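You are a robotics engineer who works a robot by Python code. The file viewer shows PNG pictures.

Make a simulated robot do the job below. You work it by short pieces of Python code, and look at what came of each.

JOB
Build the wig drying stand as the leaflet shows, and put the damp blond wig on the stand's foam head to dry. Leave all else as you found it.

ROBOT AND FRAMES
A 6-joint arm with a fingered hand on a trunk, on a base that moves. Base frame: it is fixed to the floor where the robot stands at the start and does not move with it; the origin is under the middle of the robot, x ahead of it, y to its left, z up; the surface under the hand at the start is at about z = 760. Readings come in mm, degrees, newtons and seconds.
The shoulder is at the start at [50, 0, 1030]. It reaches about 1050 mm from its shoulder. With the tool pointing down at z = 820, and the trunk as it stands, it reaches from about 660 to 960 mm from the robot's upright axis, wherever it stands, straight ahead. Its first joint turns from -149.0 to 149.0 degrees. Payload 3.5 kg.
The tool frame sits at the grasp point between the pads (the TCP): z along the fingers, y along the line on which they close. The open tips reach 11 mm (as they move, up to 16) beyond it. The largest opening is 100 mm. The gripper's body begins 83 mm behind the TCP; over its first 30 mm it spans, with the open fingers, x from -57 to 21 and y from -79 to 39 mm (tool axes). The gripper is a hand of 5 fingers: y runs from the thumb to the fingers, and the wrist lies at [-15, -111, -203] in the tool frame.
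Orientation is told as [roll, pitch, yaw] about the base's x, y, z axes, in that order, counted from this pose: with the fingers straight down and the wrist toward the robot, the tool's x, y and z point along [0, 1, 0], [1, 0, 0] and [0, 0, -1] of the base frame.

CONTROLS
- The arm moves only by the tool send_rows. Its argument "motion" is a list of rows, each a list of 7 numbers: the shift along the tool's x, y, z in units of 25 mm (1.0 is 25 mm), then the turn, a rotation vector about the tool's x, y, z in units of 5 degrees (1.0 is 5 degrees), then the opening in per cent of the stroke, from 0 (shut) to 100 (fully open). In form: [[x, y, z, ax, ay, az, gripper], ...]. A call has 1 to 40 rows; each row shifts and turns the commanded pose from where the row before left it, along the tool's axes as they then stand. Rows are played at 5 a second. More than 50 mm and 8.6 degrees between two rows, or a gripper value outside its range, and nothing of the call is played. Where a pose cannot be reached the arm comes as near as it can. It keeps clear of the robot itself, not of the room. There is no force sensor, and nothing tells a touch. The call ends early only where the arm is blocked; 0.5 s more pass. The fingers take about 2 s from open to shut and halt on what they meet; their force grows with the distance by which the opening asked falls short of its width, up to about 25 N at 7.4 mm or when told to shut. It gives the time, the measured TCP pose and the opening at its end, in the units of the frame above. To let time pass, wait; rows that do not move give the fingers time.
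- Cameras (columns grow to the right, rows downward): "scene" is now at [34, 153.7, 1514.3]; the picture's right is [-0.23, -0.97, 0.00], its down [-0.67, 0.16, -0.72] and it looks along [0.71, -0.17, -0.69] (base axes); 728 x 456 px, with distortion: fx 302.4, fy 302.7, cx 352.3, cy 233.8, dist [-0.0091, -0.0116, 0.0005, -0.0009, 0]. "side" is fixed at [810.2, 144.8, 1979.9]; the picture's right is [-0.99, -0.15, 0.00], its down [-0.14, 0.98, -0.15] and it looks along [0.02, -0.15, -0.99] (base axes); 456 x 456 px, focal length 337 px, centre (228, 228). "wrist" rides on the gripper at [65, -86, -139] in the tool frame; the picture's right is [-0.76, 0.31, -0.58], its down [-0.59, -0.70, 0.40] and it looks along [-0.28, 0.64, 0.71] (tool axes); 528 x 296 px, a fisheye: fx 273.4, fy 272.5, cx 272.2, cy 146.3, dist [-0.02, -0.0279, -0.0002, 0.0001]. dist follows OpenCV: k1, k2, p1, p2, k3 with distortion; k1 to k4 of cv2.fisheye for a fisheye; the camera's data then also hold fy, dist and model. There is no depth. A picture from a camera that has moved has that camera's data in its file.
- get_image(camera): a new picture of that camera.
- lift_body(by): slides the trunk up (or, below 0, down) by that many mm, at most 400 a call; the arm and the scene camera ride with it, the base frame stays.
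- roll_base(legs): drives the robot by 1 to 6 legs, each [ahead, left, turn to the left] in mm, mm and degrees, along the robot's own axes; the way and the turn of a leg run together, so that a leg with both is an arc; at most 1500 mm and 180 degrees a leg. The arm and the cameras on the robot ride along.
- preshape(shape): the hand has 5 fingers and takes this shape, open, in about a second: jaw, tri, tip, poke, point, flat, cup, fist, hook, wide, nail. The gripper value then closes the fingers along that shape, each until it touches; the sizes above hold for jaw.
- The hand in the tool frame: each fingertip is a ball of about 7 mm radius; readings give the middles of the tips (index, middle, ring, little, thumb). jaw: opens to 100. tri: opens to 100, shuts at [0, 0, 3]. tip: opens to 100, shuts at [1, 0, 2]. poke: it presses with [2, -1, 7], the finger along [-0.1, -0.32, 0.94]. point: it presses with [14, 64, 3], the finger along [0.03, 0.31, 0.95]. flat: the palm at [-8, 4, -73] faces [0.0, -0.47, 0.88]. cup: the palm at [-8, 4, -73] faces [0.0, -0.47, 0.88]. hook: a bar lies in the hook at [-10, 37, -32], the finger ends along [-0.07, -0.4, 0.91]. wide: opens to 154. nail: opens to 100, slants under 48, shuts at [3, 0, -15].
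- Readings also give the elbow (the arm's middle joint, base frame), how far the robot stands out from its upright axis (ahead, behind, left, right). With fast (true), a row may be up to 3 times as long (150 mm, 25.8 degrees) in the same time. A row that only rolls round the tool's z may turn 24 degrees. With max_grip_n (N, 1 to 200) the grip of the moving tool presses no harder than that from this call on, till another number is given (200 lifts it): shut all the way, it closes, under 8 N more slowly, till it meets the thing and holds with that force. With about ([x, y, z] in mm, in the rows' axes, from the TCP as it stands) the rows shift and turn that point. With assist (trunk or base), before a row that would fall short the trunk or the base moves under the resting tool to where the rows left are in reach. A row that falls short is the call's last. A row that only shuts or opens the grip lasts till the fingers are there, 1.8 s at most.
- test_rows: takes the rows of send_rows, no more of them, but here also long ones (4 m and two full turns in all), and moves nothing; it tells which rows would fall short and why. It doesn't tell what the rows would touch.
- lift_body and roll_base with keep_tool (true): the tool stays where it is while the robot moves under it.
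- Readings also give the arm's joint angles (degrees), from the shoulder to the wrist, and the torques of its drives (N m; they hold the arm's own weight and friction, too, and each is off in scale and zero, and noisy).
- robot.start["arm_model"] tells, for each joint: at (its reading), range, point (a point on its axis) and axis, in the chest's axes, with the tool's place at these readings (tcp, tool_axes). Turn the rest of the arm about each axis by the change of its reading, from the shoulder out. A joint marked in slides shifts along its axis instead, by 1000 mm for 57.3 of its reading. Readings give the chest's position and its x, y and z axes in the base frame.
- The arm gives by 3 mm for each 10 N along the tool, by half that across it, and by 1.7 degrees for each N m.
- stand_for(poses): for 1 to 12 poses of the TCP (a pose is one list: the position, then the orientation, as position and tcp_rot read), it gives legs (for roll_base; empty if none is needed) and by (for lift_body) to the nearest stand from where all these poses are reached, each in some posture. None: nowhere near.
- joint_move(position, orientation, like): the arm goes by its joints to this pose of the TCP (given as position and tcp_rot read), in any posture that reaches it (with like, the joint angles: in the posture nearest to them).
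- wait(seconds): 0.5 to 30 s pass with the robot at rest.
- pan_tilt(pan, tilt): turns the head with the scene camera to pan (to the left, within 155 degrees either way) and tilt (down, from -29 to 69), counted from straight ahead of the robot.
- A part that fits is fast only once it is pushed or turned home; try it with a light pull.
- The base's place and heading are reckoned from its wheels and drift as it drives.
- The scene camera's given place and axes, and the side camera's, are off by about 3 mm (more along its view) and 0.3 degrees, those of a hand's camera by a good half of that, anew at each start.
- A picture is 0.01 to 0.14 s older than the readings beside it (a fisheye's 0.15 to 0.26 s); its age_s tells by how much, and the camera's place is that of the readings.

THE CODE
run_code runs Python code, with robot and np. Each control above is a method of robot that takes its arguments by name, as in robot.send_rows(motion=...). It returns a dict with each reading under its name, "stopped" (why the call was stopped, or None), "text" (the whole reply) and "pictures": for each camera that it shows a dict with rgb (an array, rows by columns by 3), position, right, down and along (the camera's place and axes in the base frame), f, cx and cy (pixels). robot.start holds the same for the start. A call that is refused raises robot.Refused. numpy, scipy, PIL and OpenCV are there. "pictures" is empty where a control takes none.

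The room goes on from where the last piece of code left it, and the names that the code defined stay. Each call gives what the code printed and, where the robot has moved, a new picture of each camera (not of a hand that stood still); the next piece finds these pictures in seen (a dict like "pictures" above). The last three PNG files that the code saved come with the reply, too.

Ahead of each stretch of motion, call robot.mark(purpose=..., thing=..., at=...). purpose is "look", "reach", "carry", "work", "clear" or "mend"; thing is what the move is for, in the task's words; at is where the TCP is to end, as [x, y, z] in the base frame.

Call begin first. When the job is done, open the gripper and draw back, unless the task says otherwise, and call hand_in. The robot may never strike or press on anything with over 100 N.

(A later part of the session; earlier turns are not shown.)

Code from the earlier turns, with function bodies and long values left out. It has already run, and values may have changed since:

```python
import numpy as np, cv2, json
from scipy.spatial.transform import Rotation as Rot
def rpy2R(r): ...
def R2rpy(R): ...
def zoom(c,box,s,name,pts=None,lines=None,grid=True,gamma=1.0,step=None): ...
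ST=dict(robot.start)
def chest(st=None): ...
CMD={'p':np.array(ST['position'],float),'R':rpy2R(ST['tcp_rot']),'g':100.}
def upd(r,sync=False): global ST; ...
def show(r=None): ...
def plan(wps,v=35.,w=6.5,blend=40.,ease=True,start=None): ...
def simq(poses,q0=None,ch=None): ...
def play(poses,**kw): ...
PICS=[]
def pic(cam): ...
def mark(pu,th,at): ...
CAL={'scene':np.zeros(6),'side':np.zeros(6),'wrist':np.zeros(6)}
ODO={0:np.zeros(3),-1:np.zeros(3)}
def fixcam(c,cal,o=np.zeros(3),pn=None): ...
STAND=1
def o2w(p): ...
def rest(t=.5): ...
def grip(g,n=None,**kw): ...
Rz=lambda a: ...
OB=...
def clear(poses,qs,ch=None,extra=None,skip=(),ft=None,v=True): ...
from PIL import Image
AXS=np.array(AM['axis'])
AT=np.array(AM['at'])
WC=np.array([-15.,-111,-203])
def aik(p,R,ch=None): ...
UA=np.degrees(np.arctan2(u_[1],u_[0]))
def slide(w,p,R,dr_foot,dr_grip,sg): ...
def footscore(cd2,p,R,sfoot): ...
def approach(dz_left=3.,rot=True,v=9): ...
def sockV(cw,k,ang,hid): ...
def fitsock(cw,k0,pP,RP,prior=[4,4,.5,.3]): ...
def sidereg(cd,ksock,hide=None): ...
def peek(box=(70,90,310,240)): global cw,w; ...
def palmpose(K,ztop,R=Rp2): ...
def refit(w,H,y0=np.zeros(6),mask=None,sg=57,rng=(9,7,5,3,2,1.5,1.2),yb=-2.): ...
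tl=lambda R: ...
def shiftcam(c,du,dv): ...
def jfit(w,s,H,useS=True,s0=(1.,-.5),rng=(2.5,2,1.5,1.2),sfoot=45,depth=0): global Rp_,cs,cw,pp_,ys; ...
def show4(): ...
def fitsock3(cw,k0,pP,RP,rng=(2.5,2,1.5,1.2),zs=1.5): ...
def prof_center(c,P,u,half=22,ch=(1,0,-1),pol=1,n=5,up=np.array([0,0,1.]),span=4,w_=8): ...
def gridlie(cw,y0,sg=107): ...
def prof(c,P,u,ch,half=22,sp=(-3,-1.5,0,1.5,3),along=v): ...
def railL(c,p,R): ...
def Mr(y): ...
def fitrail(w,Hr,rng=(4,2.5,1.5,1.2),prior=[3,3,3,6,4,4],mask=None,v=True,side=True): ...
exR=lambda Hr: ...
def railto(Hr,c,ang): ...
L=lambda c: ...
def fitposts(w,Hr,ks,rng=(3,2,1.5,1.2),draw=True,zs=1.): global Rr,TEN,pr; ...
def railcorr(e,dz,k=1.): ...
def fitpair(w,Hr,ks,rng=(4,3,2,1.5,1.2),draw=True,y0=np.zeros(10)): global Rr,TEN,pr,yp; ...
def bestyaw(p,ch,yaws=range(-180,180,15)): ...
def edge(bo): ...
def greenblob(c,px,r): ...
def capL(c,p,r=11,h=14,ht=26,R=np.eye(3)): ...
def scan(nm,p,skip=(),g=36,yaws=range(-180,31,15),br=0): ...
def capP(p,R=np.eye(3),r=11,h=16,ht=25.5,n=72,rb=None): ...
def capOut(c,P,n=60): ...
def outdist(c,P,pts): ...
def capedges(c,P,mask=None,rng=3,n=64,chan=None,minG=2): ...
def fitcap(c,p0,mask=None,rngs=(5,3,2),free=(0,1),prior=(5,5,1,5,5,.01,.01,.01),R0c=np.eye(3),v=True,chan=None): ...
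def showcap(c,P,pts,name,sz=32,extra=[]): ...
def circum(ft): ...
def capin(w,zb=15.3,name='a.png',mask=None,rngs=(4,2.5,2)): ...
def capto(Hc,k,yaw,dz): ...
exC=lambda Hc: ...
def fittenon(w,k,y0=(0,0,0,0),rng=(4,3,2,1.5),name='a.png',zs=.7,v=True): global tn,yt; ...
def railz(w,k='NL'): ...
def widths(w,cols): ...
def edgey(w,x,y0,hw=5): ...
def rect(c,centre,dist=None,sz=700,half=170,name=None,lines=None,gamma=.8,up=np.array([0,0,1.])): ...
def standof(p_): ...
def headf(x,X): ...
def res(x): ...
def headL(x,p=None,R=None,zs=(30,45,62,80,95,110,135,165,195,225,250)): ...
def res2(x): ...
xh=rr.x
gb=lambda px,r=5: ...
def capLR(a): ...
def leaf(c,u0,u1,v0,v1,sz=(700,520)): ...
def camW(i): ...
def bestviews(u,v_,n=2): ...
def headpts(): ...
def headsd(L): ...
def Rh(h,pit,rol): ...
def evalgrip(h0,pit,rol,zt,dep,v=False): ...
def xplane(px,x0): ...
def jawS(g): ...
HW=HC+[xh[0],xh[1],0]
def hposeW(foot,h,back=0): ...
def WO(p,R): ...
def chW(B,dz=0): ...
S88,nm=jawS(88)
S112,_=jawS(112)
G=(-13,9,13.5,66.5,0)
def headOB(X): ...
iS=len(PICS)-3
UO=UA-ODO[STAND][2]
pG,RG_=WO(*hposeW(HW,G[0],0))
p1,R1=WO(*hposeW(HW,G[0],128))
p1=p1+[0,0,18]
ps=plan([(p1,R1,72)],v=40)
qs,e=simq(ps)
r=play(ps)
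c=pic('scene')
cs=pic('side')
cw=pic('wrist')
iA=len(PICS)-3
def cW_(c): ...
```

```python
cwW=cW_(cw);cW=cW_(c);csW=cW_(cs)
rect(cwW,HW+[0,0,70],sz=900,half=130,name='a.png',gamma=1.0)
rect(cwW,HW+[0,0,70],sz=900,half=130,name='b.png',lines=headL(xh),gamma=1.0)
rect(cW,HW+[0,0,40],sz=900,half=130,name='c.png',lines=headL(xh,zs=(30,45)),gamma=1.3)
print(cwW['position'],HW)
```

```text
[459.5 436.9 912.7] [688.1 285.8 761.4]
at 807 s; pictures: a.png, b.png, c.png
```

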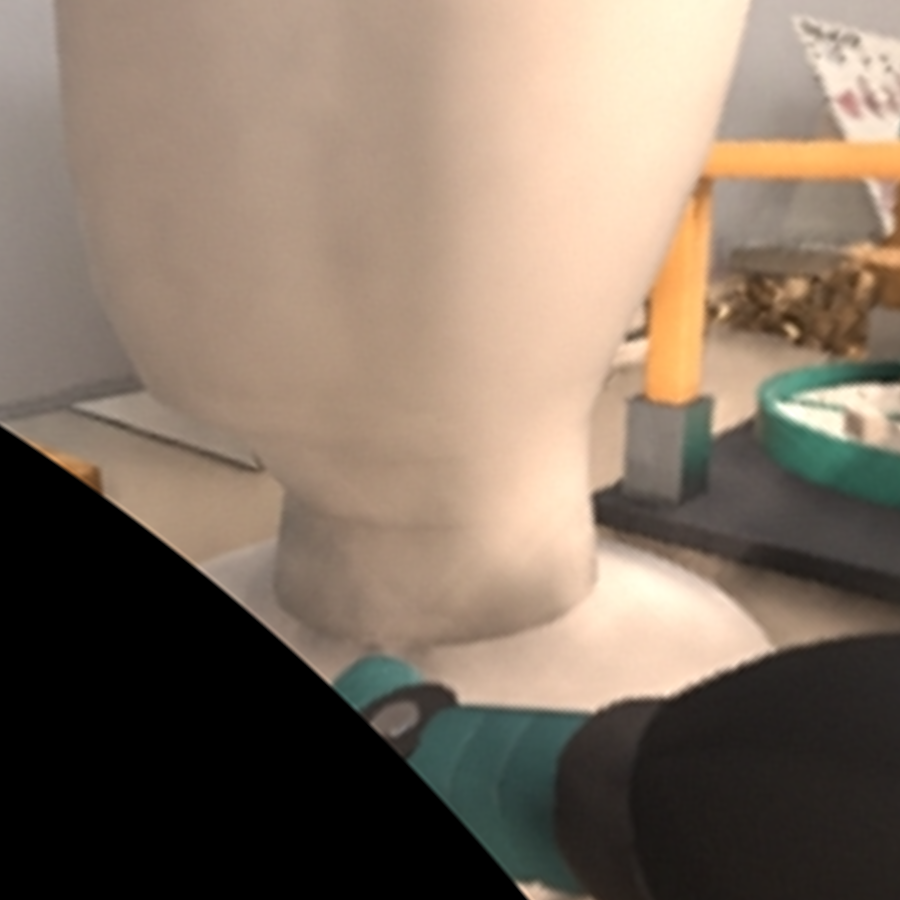

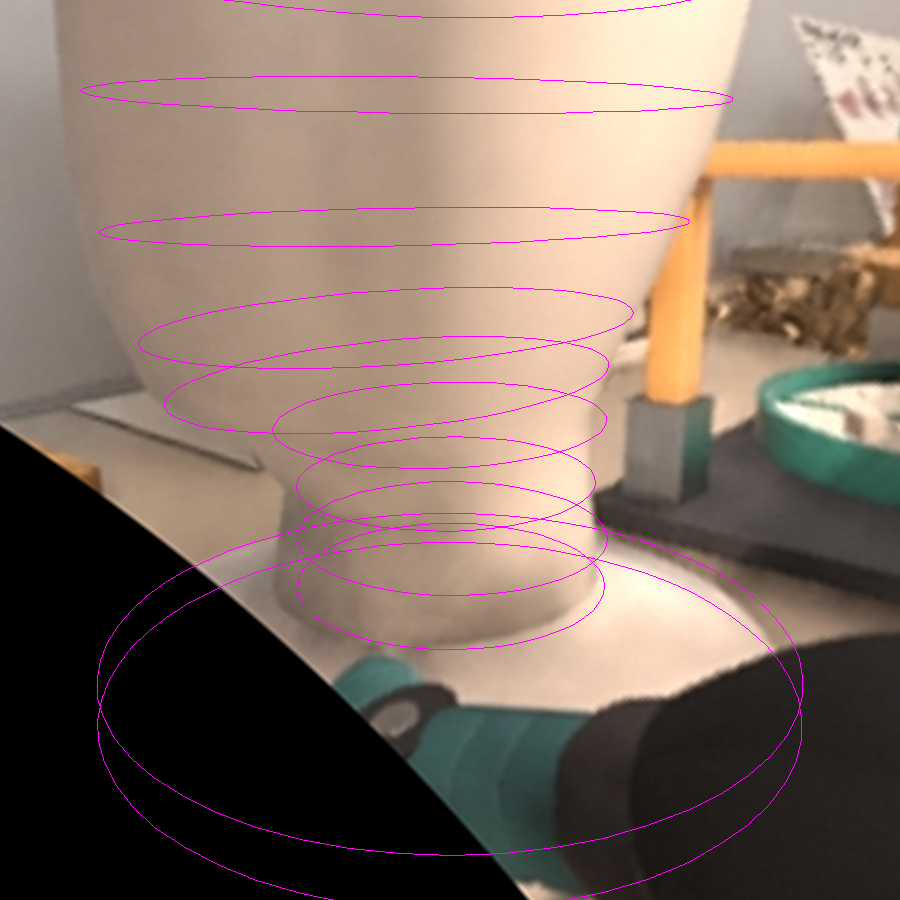

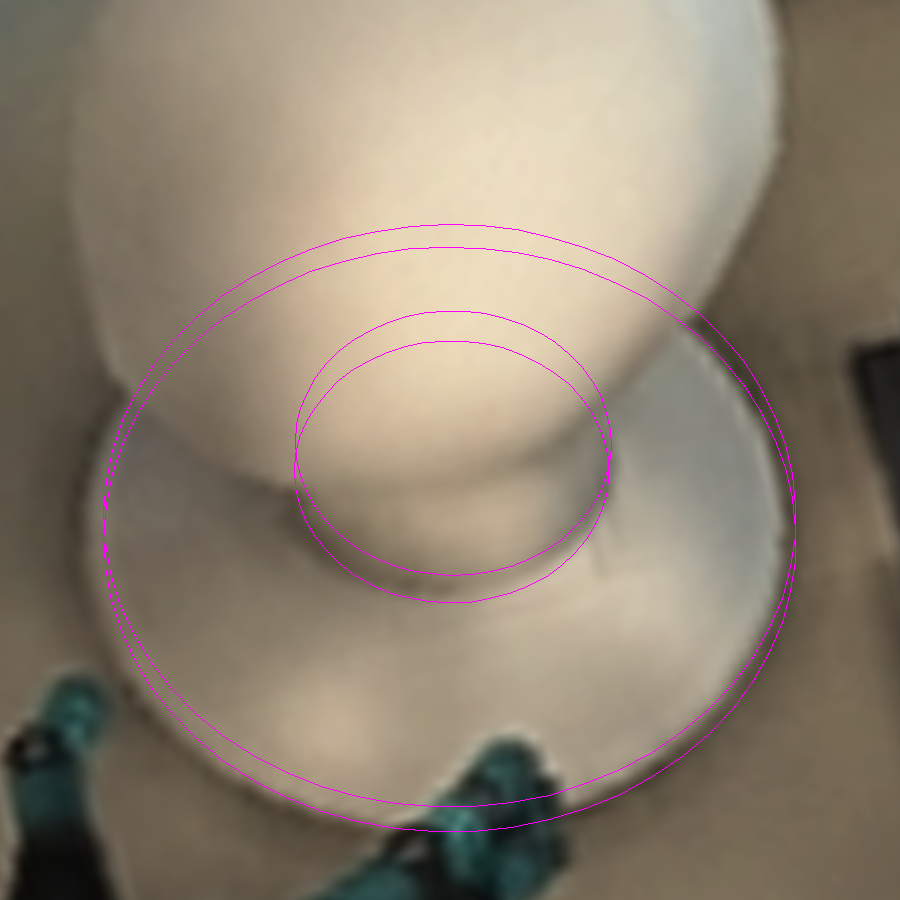

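```python
HW0=HW.copy();HW=HW+[0.3,4.8,0]
def axes_w(q,ch=None):
    c,Rc=ch or chest();M=np.eye(3);out=[]
    for i in range(7):
        out.append(Rc@M@AXS[i])
        if i not in (3,):M=M@Rot.from_rotvec(AXS[i]*np.radians(q[i]-AT[i])).as_matrix()
    return np.array(out)
def cyl(c0_,a,r,h0,h1,n=30):
    u=np.cross(a,[.3,.2,.9]);u/=np.linalg.norm(u);v=np.cross(a,u);t=np.linspace(0,2*np.pi,n)
    return [c0_+a*h+r*(np.cos(t)[:,None]*u+np.sin(t)[:,None]*v) for h in (h0,h1)]
ims=[]
for i in (iA,iA+1,iS,iS+1):
    cc=PICS[i];st=cc['st'];q=np.array(st['joint angles']);ch=(np.array(st['chest position']),np.array(st['chest axes']).T if False else chest()[1])
    A=axes_w(q);p=np.array(st['position']);R=rpy2R(st['tcp_rot']);wc=p+R@WC
    print(A[4:].round(2).tolist(),o2w(wc).round())
    Rw=Rz(ODO[STAND][2])
    L=cyl(o2w(wc),Rw@A[5],35,-45,45)
    ims.append(rect(cW_(cc),o2w(wc),sz=500,half=110,lines=L,gamma=.6,up=np.array([0,0,1.]) if cc['cam']=='scene' else np.array([1.,0,0])))
W=Image.new('RGB',(1000,1000))
for k,im in enumerate(ims):W.paste(im,(k%2*500,k//2*500))
W.save('a.png')
```

```text
[[0.36, 0.72, -0.59], [-0.43, -0.44, -0.79], [0.7, -0.71, 0.01]] [385. 461. 840.]
[[0.36, 0.72, -0.59], [-0.43, -0.44, -0.79], [0.7, -0.71, 0.01]] [385. 461. 840.]
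[[0.42, 0.87, -0.24], [-0.17, -0.18, -0.97], [0.7, -0.71, 0.01]] [ 388.  473. 1083.]
[[0.42, 0.87, -0.24], [-0.17, -0.18, -0.97], [0.7, -0.71, 0.01]] [ 388.  473. 1083.]
at 807 s; pictures: a.png
```

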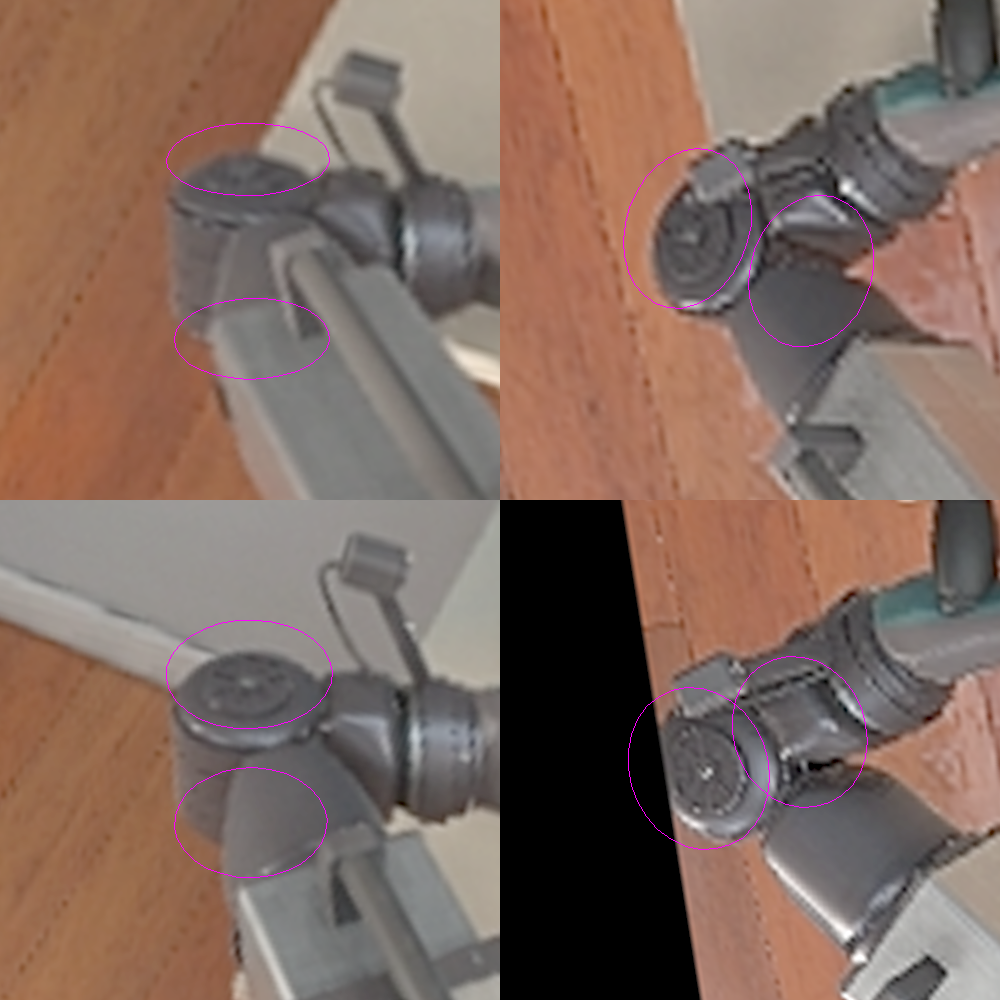

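```python
def hp(b,dz=0):
    p,R=WO(*hposeW(HW,G[0],b));return p+[0,0,dz],R
pG,RG_=hp(0);mark('reach','foam head',pG)
ps=plan([(*hp(85,2),72),(*hp(45,0),72)],v=20,blend=20);qs,e=simq(ps);print(e.max(),qs[[0,-1]].round(0))
for i,(p,R,g) in enumerate(ps):
    X=o2w(p+S112[:,:3]@R.T);d=OB['head'](X)-S112[:,3];print(i,round(d.min()),nm[d.argmin()],round((X[:,2]-S112[:,3]).min()-761.3),end=' | ')
clear(ps,qs)
r=play(ps);print(r['joint torques'])
c=pic('scene');cs=pic('side');cw=pic('wrist');iB=len(PICS)-3
Lh=lambda zs=(30,45,62,80,95,110,135,165,195,225,250):headL(xh,HW,zs=zs)
rect(cW_(cw),HW+[0,0,70],sz=900,half=130,name='a.png',lines=Lh(),gamma=1.0)
rect(cW_(c),HW+[0,0,40],sz=900,half=170,name='b.png',lines=Lh((30,45)),gamma=1.0)
```

```text
6.44405600651901e-13 [[-60.  53.   0.   9. 101. 105.  22.]
 [-52.  54.   0.  10.  96.  99.  20.]]
0 53 t1 23 | 1 43 t1 18 | 2 32 t1 12 | 3 25 t1 10 | 4 20 l1 9 | 5 18 l1 8 | clear {'table': (9, 5, 7), 'head': (7, 5, 20)}
t 809.3 stop None pos [624.9 328.2 828.3] rot [80.8, -13.1, -97.3] w 110.7 | err [ 0.2 -2.1  0.4] [ 0.2 -0.1 -0.1] q [-52.2, 54.1, 0.0, 10.4, 95.9, 99.1, 20.3] base [87.3, 18.7, 3.2] chz 1208.5
[0.09, 13.66, -0.85, -15.31, -0.99, 0.91, -0.1]
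at 809 s; pictures: scene, wrist, side, a.png, b.png
```

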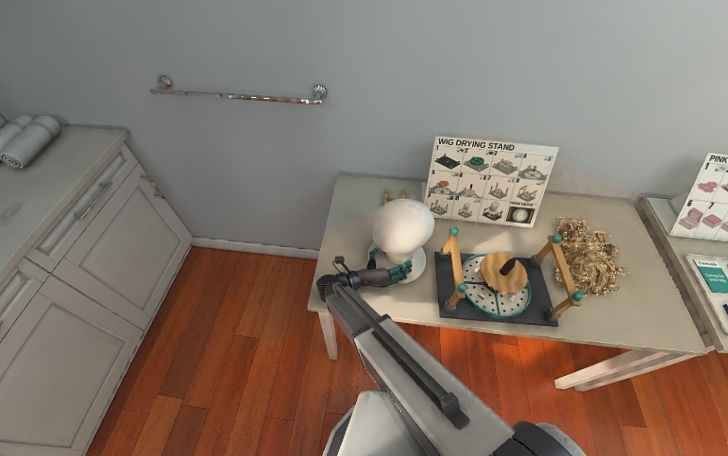

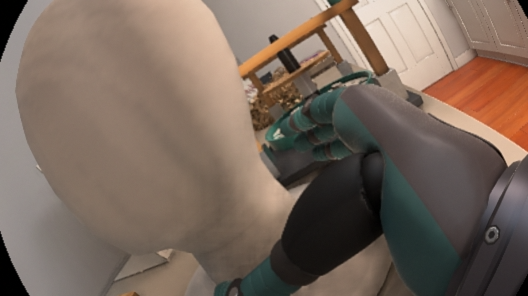

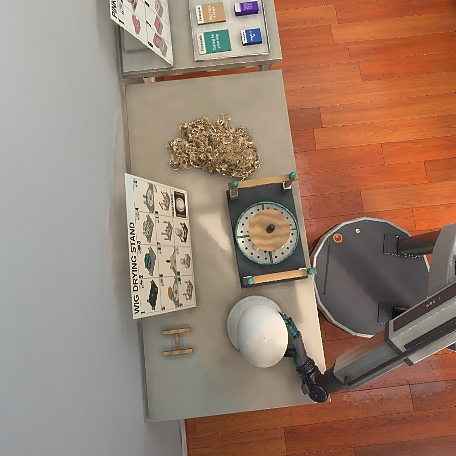

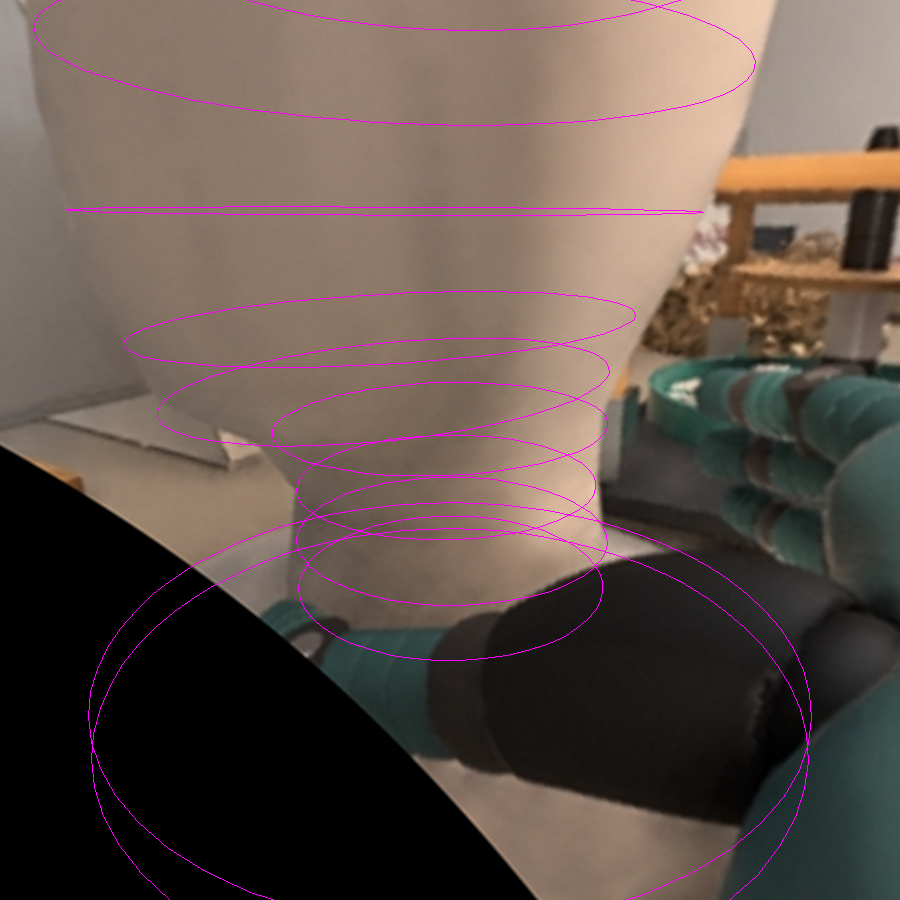

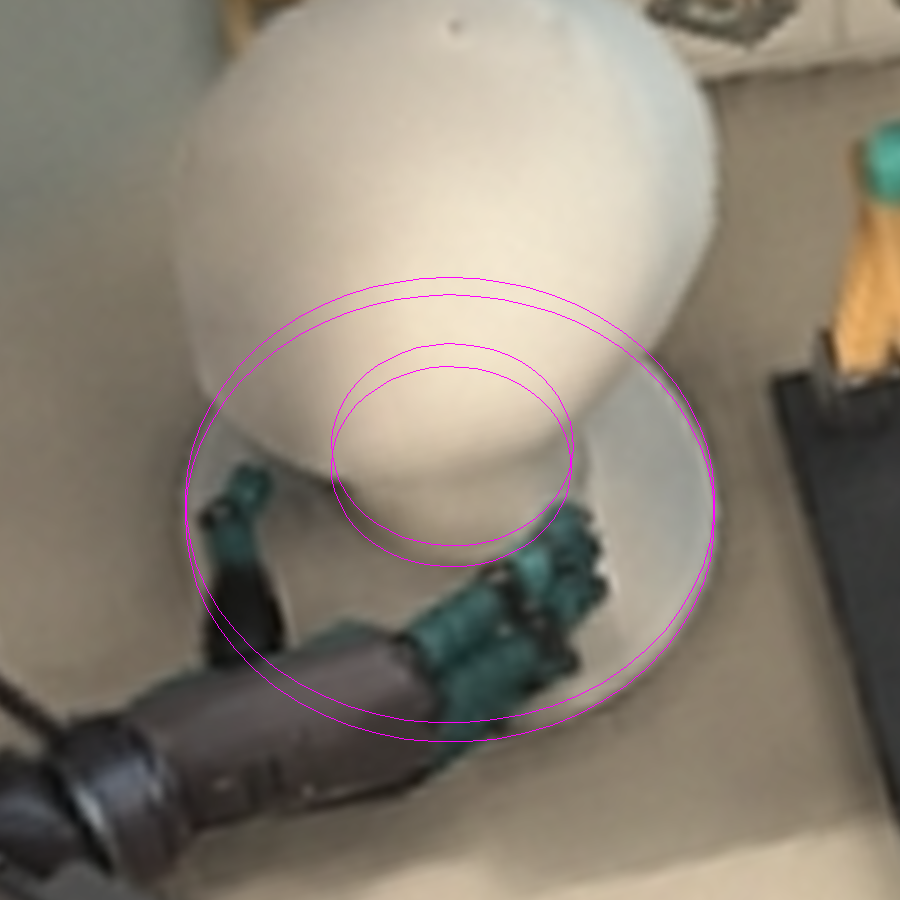

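```python
p,R=hp(-1.5);p=p+[0.3,1.5,0]
ps=plan([(p,R,72)],v=16);qs,e=simq(ps);print(e.max())
r=play(ps);print(r['joint torques'])
c=pic('scene');cs=pic('side');cw=pic('wrist');iC=len(PICS)-3
rect(cW_(cw),HW+[0,0,90],sz=900,half=130,name='a.png',lines=Lh(),gamma=1.0)
rect(cW_(c),HW+[0,0,80],sz=900,half=190,name='b.png',lines=Lh(),gamma=1.0)
```

```text
3.3987904802411926e-11
t 810.7 stop None pos [671.2 324.  828.3] rot [80.8, -13.1, -97.3] w 110.7 | err [ 0.3 -0.3  0.4] [ 0.2 -0.1 -0.1] q [-48.0, 55.2, 0.0, 11.5, 93.3, 95.8, 18.9] base [87.3, 18.7, 3.2] chz 1208.5
[0.54, 15.14, -0.85, -15.22, -1.16, 0.72, -0.11]
at 811 s; pictures: scene, wrist, side, a.png, b.png
```

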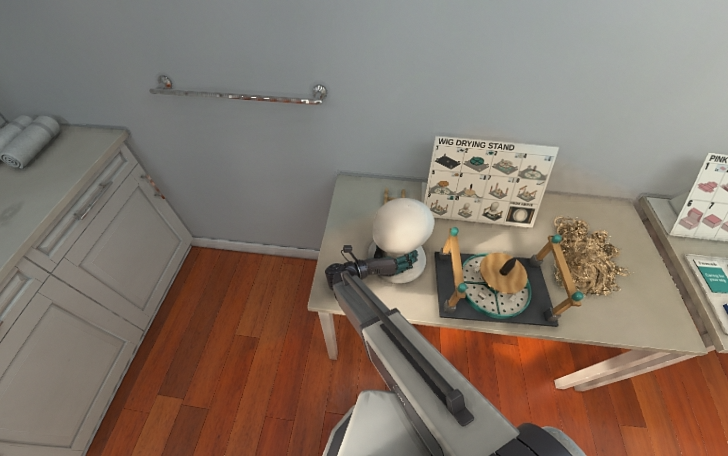

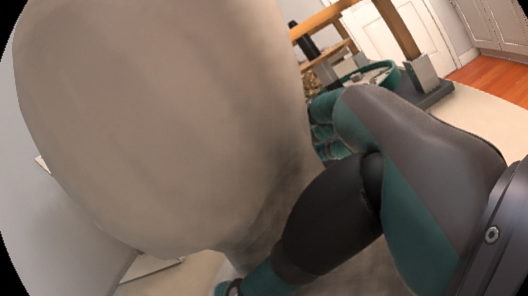

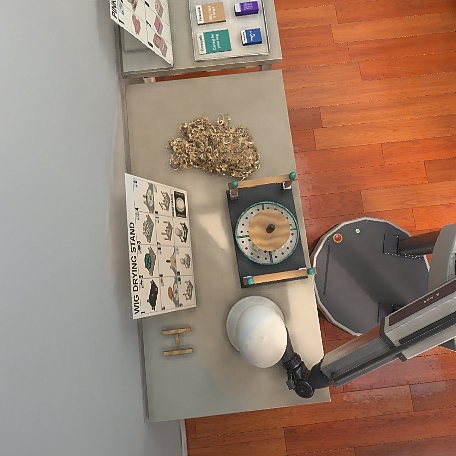

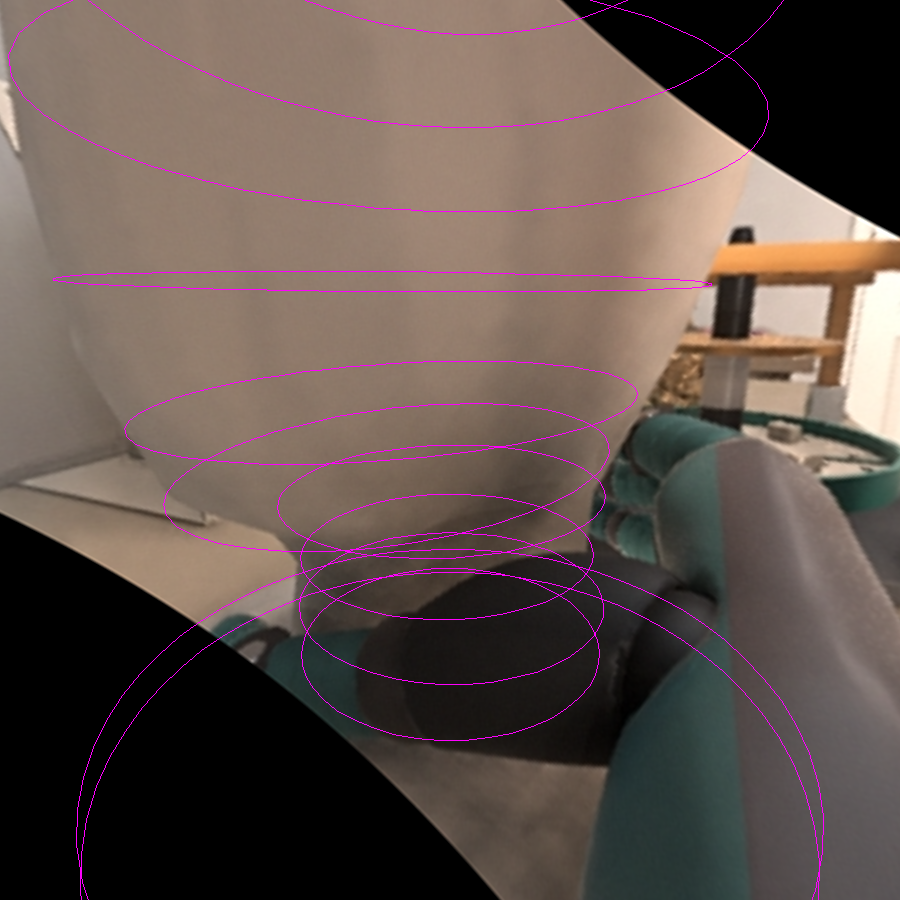

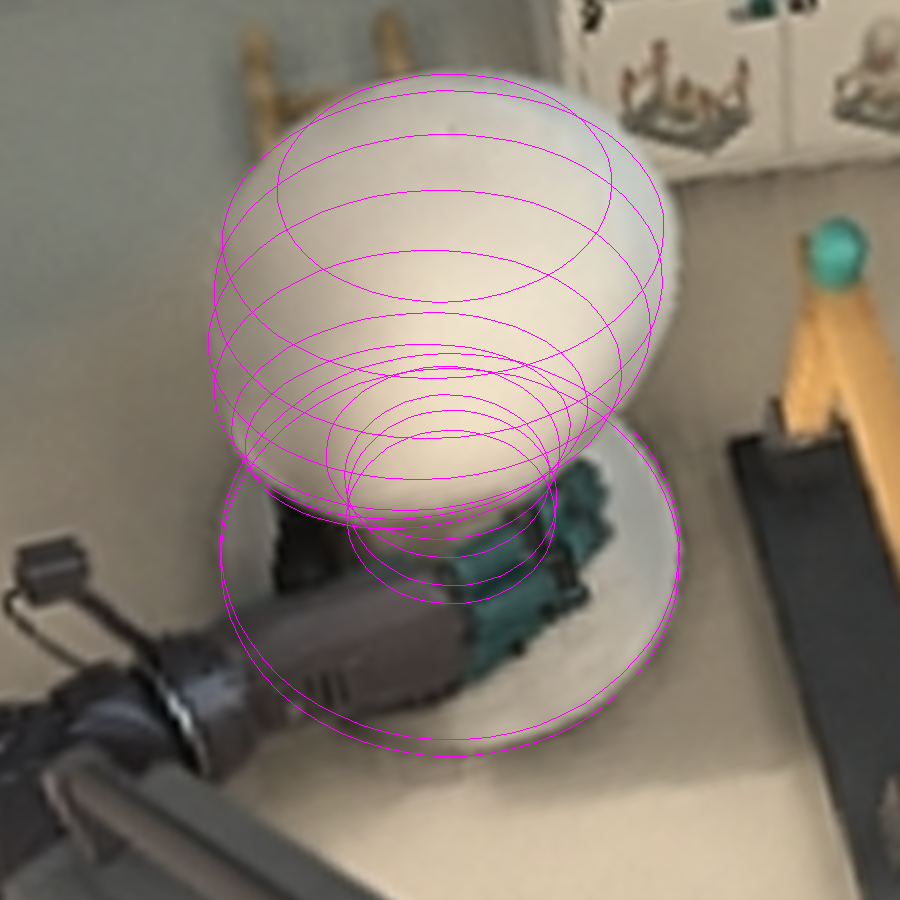

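```python
tq0=np.array(ST['joint torques']);q0_=np.array(ST['joint angles'])
r=grip(0,18);print(r['joint torques'])
c=pic('scene');cs=pic('side');cw=pic('wrist');iD=len(PICS)-3
rect(cW_(cw),HW+[0,0,90],sz=900,half=130,name='a.png',lines=Lh(),gamma=1.0)
rect(cW_(c),HW+[0,0,80],sz=900,half=190,name='b.png',lines=Lh(),gamma=1.0)
```

```text
t 811.6 stop None pos [671.3 324.  828.2] rot [80.8, -13.1, -97.3] w 100.1 | err [ 0.4 -0.3  0.3] [ 0.2 -0.1 -0.1] q [-48.0, 55.2, 0.0, 11.5, 93.3, 95.8, 18.9] base [87.3, 18.7, 3.2] chz 1208.5
tips [[5.2, 57.5, -1.2], [-11.6, 50.4, 4.2], [-26.7, 51.9, 1.2], [-44.0, 50.3, -18.0], [0.2, -62.2, 0.8]]
[0.23, 14.94, -0.84, -14.94, -1.13, 0.85, -0.13]
at 812 s; pictures: scene, wrist, side, a.png, b.png
```

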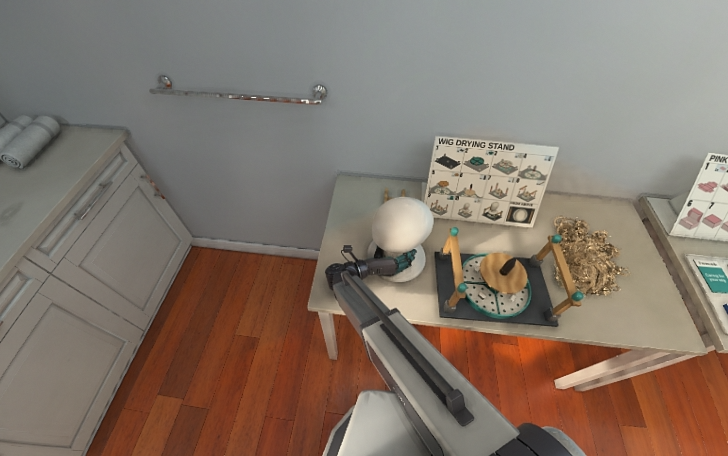

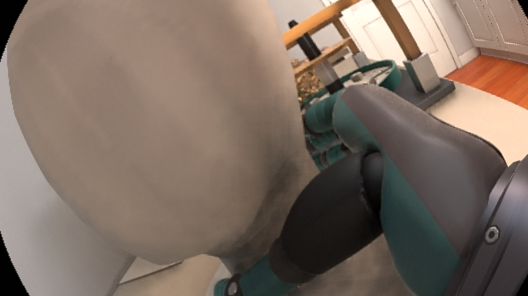

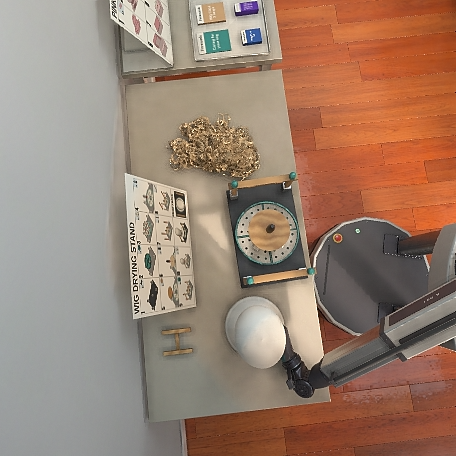

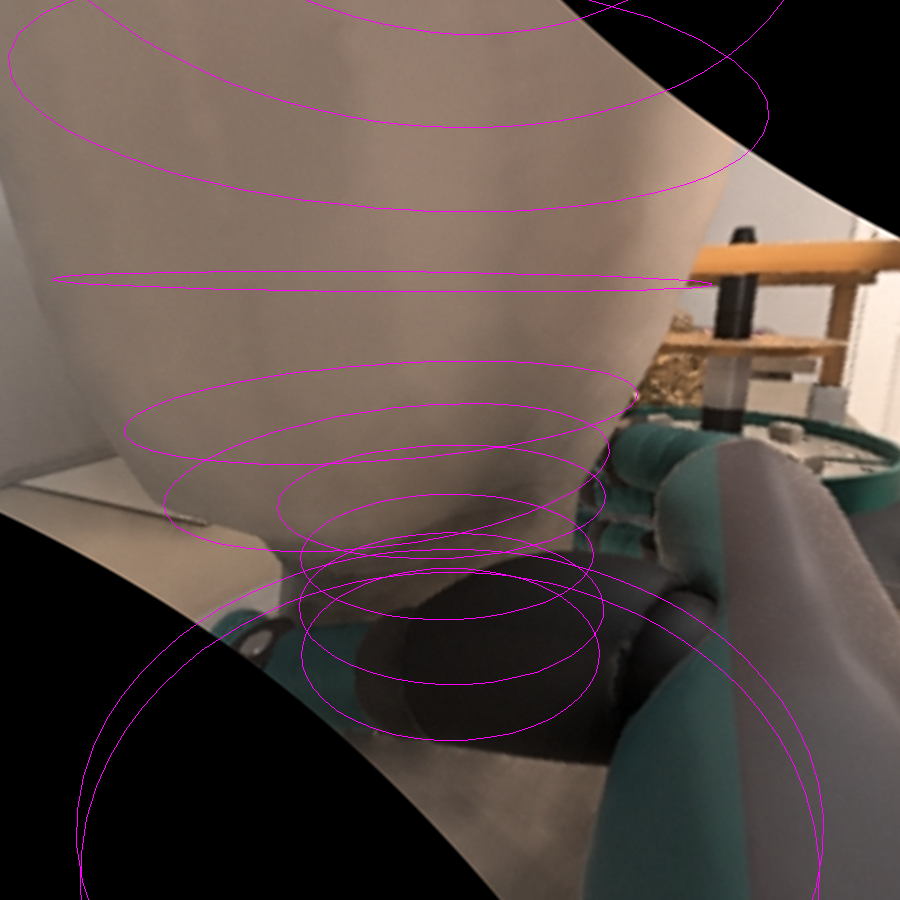

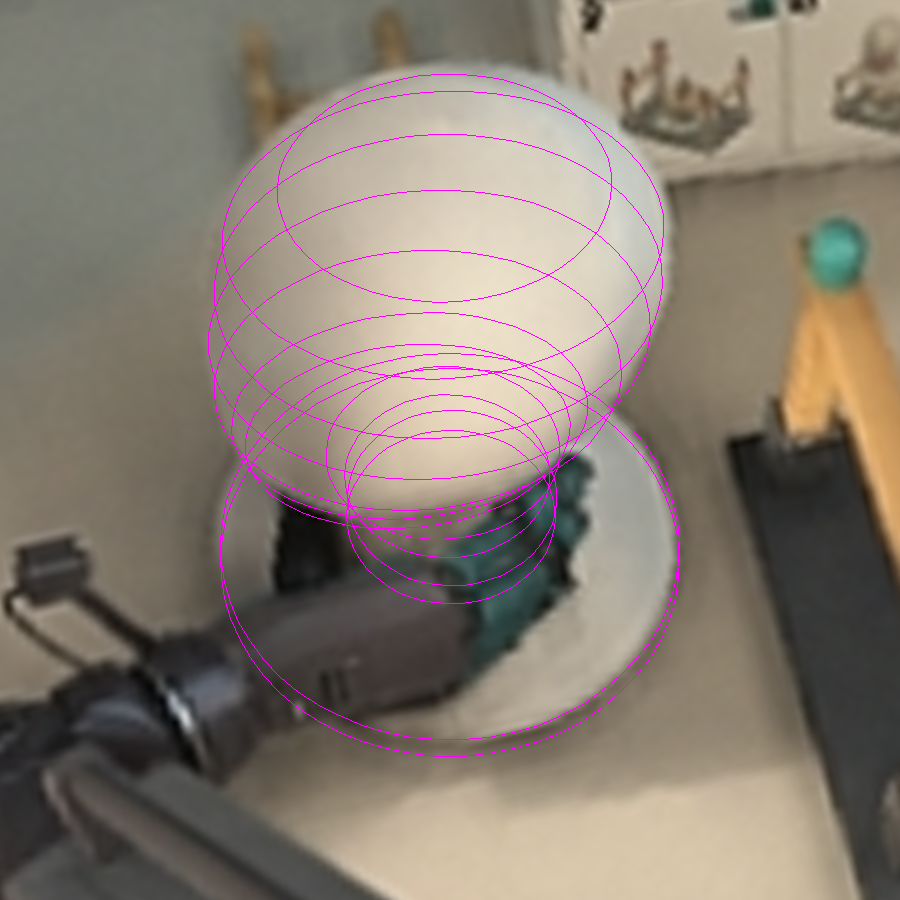

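```python
def two(ia,ib,centre,half,name,gamma=.8,sz=600,lines=None,up=np.array([0,0,1.])):
    W=Image.new('RGB',(2*sz,sz))
    for k,i in enumerate((ia,ib)):W.paste(rect(cW_(PICS[i]),centre,sz=sz,half=half,gamma=gamma,lines=lines,up=up),(k*sz,0))
    W.save(name)
two(iC+2,iD+2,HW+[0,0,65],95,'a.png',gamma=.55,sz=700)
two(iC,iD,HW+[0,0,80],190,'b.png',sz=700)
two(iC+1,iD+1,HW+[0,0,100],190,'c.png',sz=700,up=np.array([1.,0,0]))
print(r['text'])
```

```text
time_s: 811.6
position: [671.3, 324.0, 828.2]
tcp_rot: [80.8, -13.1, -97.3]
gripper_width: 100.1
shape: wide
fingertips: [[5.2, 57.5, -1.2], [-11.6, 50.4, 4.2], [-26.7, 51.9, 1.2], [-44.0, 50.3, -18.0], [0.2, -62.2, 0.8]]
joint angles: [-48.0, 55.2, 0.0, 11.5, 93.3, 95.8, 18.9]
joint torques: [0.23, 14.94, -0.84, -14.94, -1.13, 0.85, -0.13]
elbow: [433.2, 395.8, 876.5]
joints allow a turn about the tool's z of: [140.0, -190.0]
trunk travel left (down, up): [-704.0, 6.0]
robot x, y, heading: [87.3, 18.7, 3.2]
stands out: [624.0, 340.0, 479.0, 310.0]
chest position: [85.8, 22.9, 1208.5]
chest axes: [[0.9983, 0.0586, 0.001], [-0.0585, 0.9983, -0.0015], [-0.0011, 0.0014, 1.0]]
head pan, tilt: [21.9, 53.9]
at 812 s; pictures: a.png, b.png, c.png
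```

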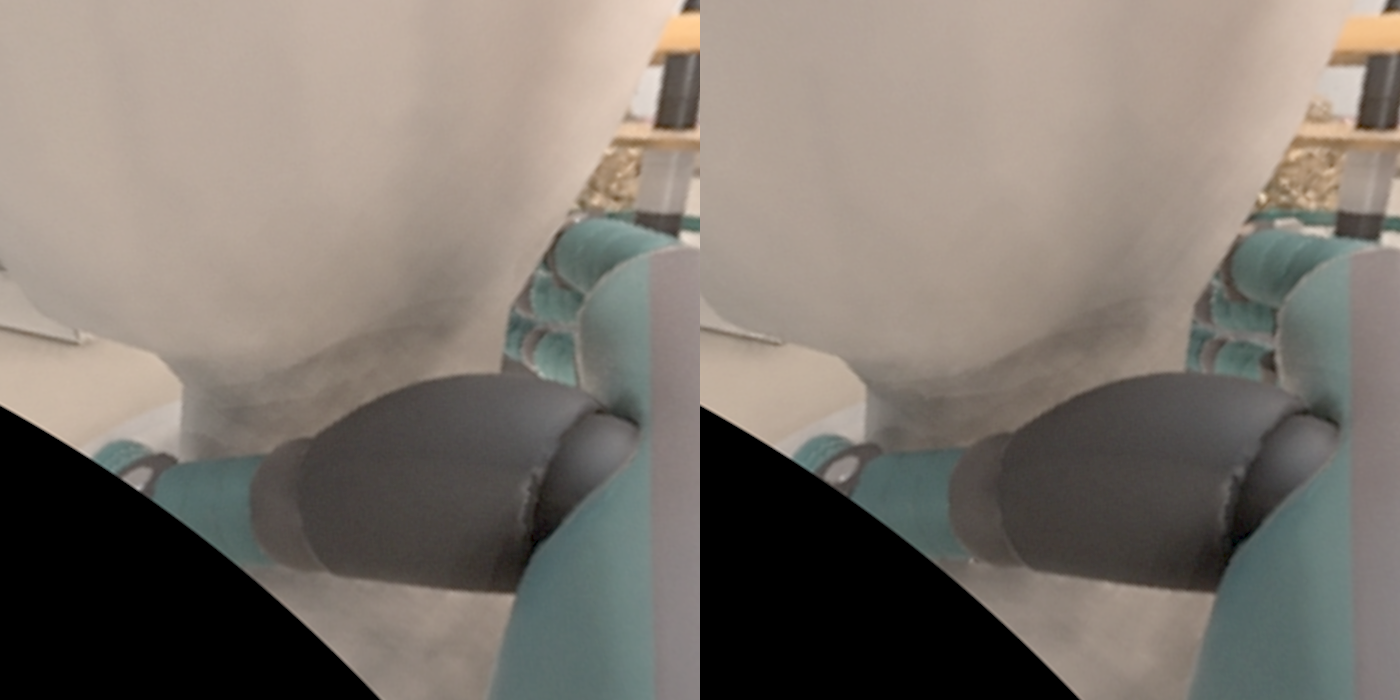

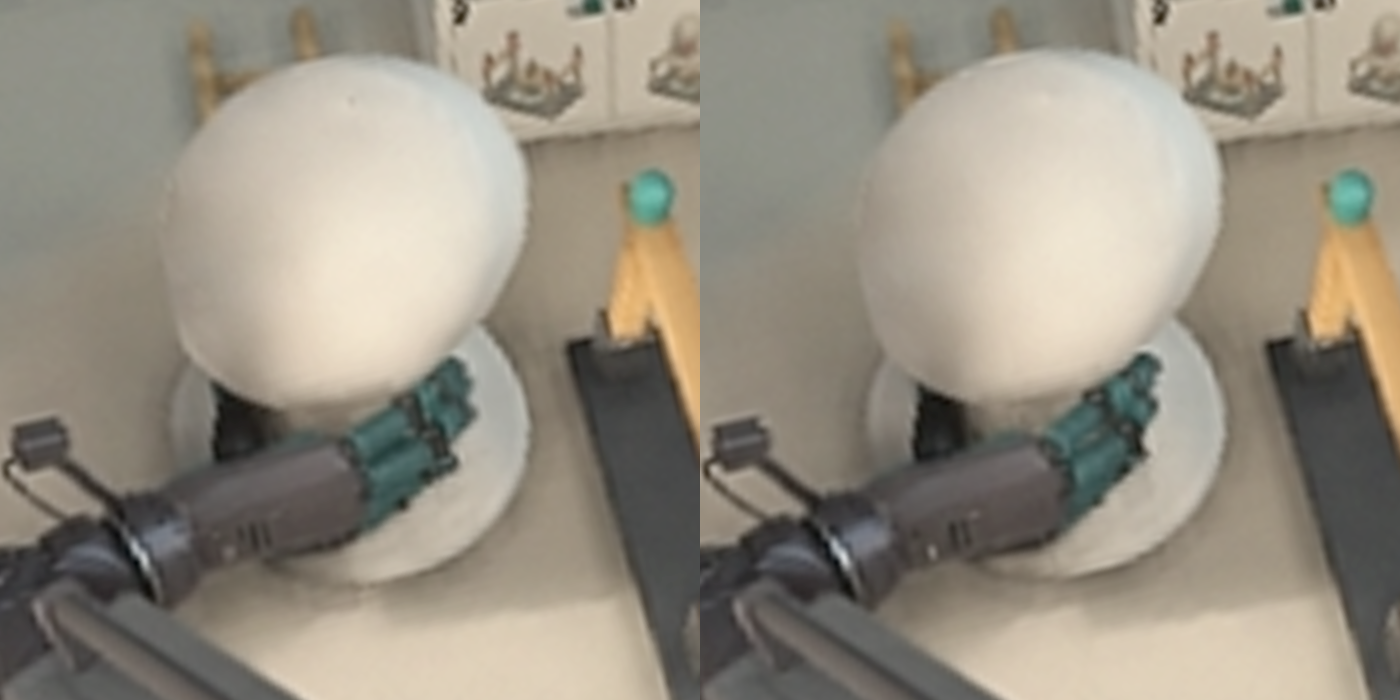

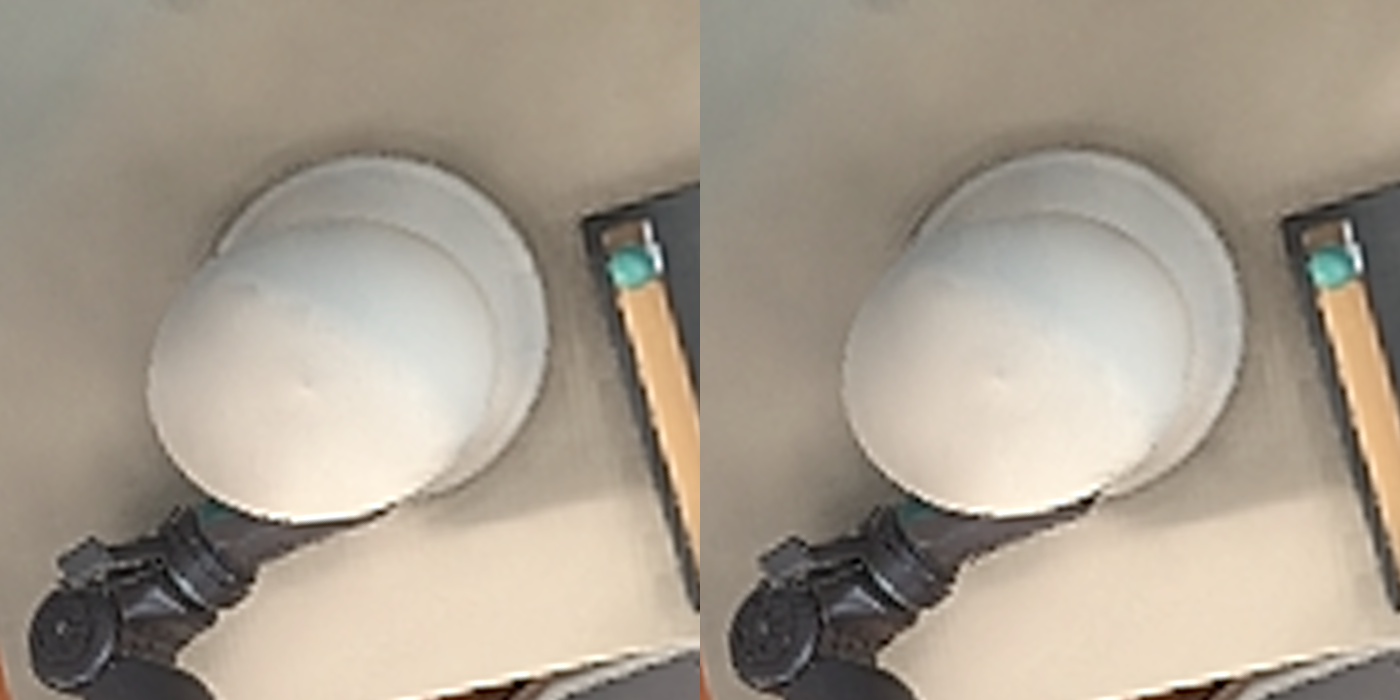

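```python
r=rest(1.0);print(r['fingertips'],r['joint torques'])
cw=pic('wrist');c=pic('scene')
two(iD+2,len(PICS)-2,HW+[0,0,65],95,'a.png',gamma=.55,sz=700)
```

```text
t 812.6 stop None pos [670.8 323.8 828.3] rot [80.9, -13.2, -97.3] w 98.1 | err [-0.1 -0.5  0.4] [ 0.1 -0.2 -0.1] q [-48.1, 55.2, 0.0, 11.5, 93.3, 95.9, 19.0] base [87.3, 18.7, 3.2] chz 1208.5
[[5.2, 53.1, 1.9], [-11.3, 49.8, 4.6], [-27.2, 46.4, -0.2], [-43.2, 46.5, -16.1], [1.2, -57.5, 3.0]] [0.34, 14.66, -0.91, -14.71, -0.99, 0.75, -0.15]
at 813 s; pictures: scene, wrist, side, a.png
```

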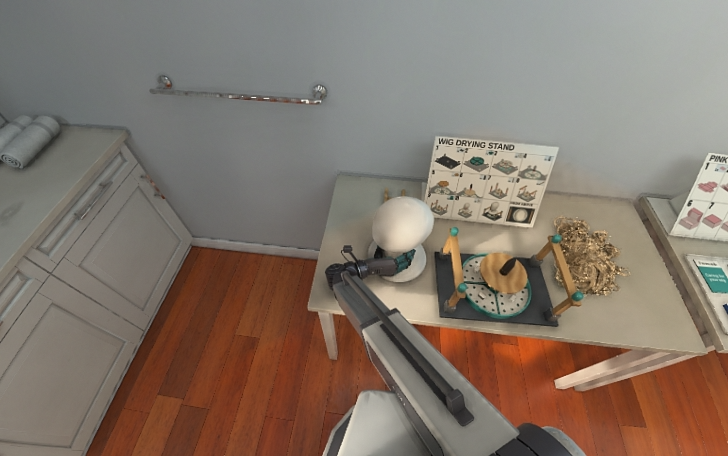

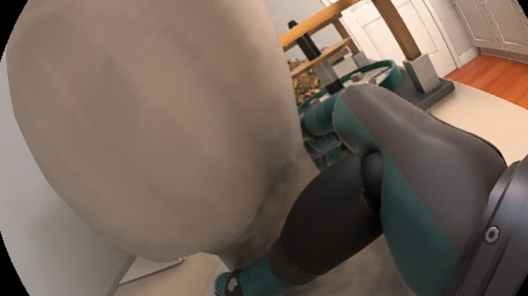

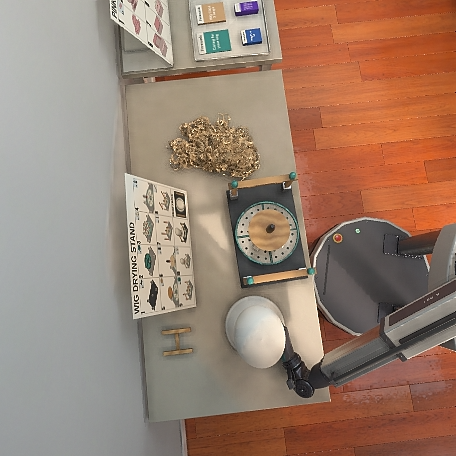

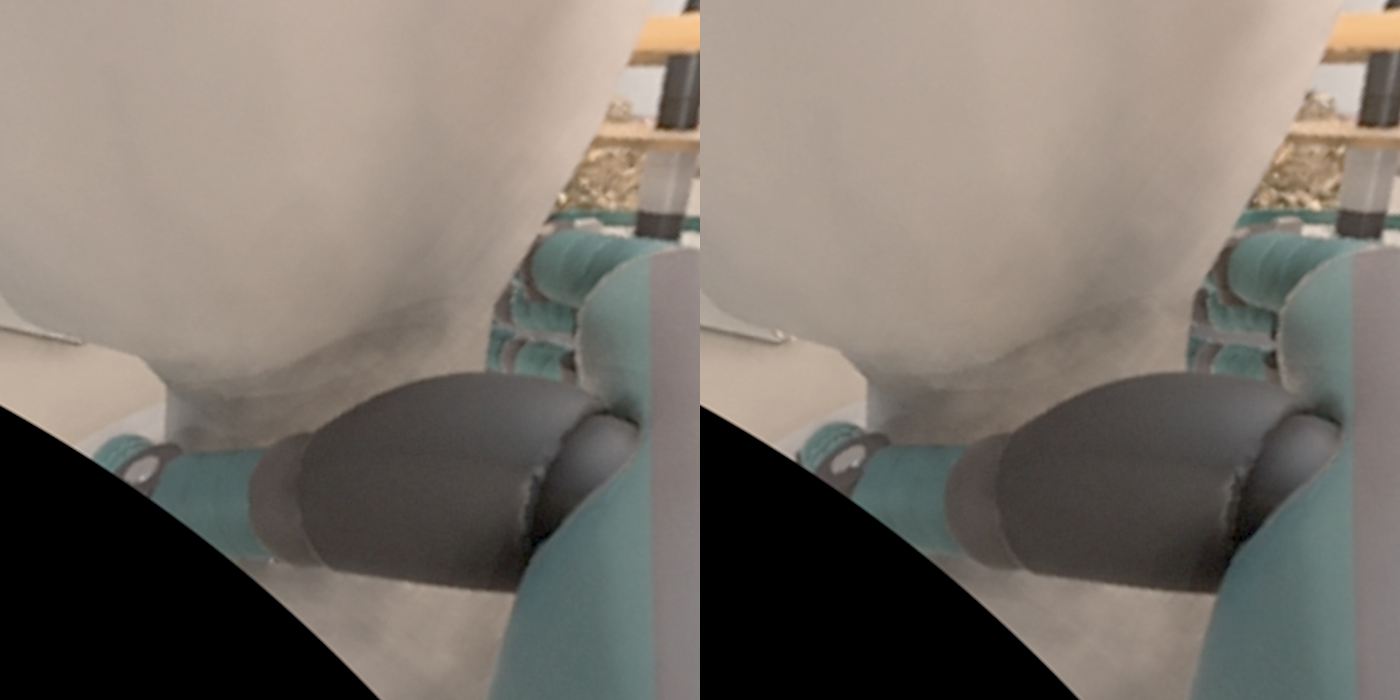

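```python
r=rest(1.0);print(r['fingertips'],r['joint torques'])
c=pic('scene');cs=pic('side');cw=pic('wrist');iE=len(PICS)-3
two(iE-2,iE+2,HW+[0,0,65],95,'a.png',gamma=.55,sz=700)
```

```text
t 813.6 stop None pos [670.8 323.8 828.4] rot [80.9, -13.1, -97.3] w 96.1 | err [-0.1 -0.5  0.5] [ 0.2 -0.2 -0.1] q [-48.1, 55.2, 0.0, 11.5, 93.3, 95.9, 19.1] base [87.3, 18.7, 3.2] chz 1208.5
[[5.2, 53.1, 1.9], [-10.9, 49.3, 4.3], [-27.2, 46.4, -0.2], [-43.2, 46.5, -16.1], [1.2, -57.5, 3.0]] [0.33, 14.67, -0.88, -15.02, -0.88, 0.69, -0.2]
at 814 s; pictures: scene, wrist, side, a.png
```

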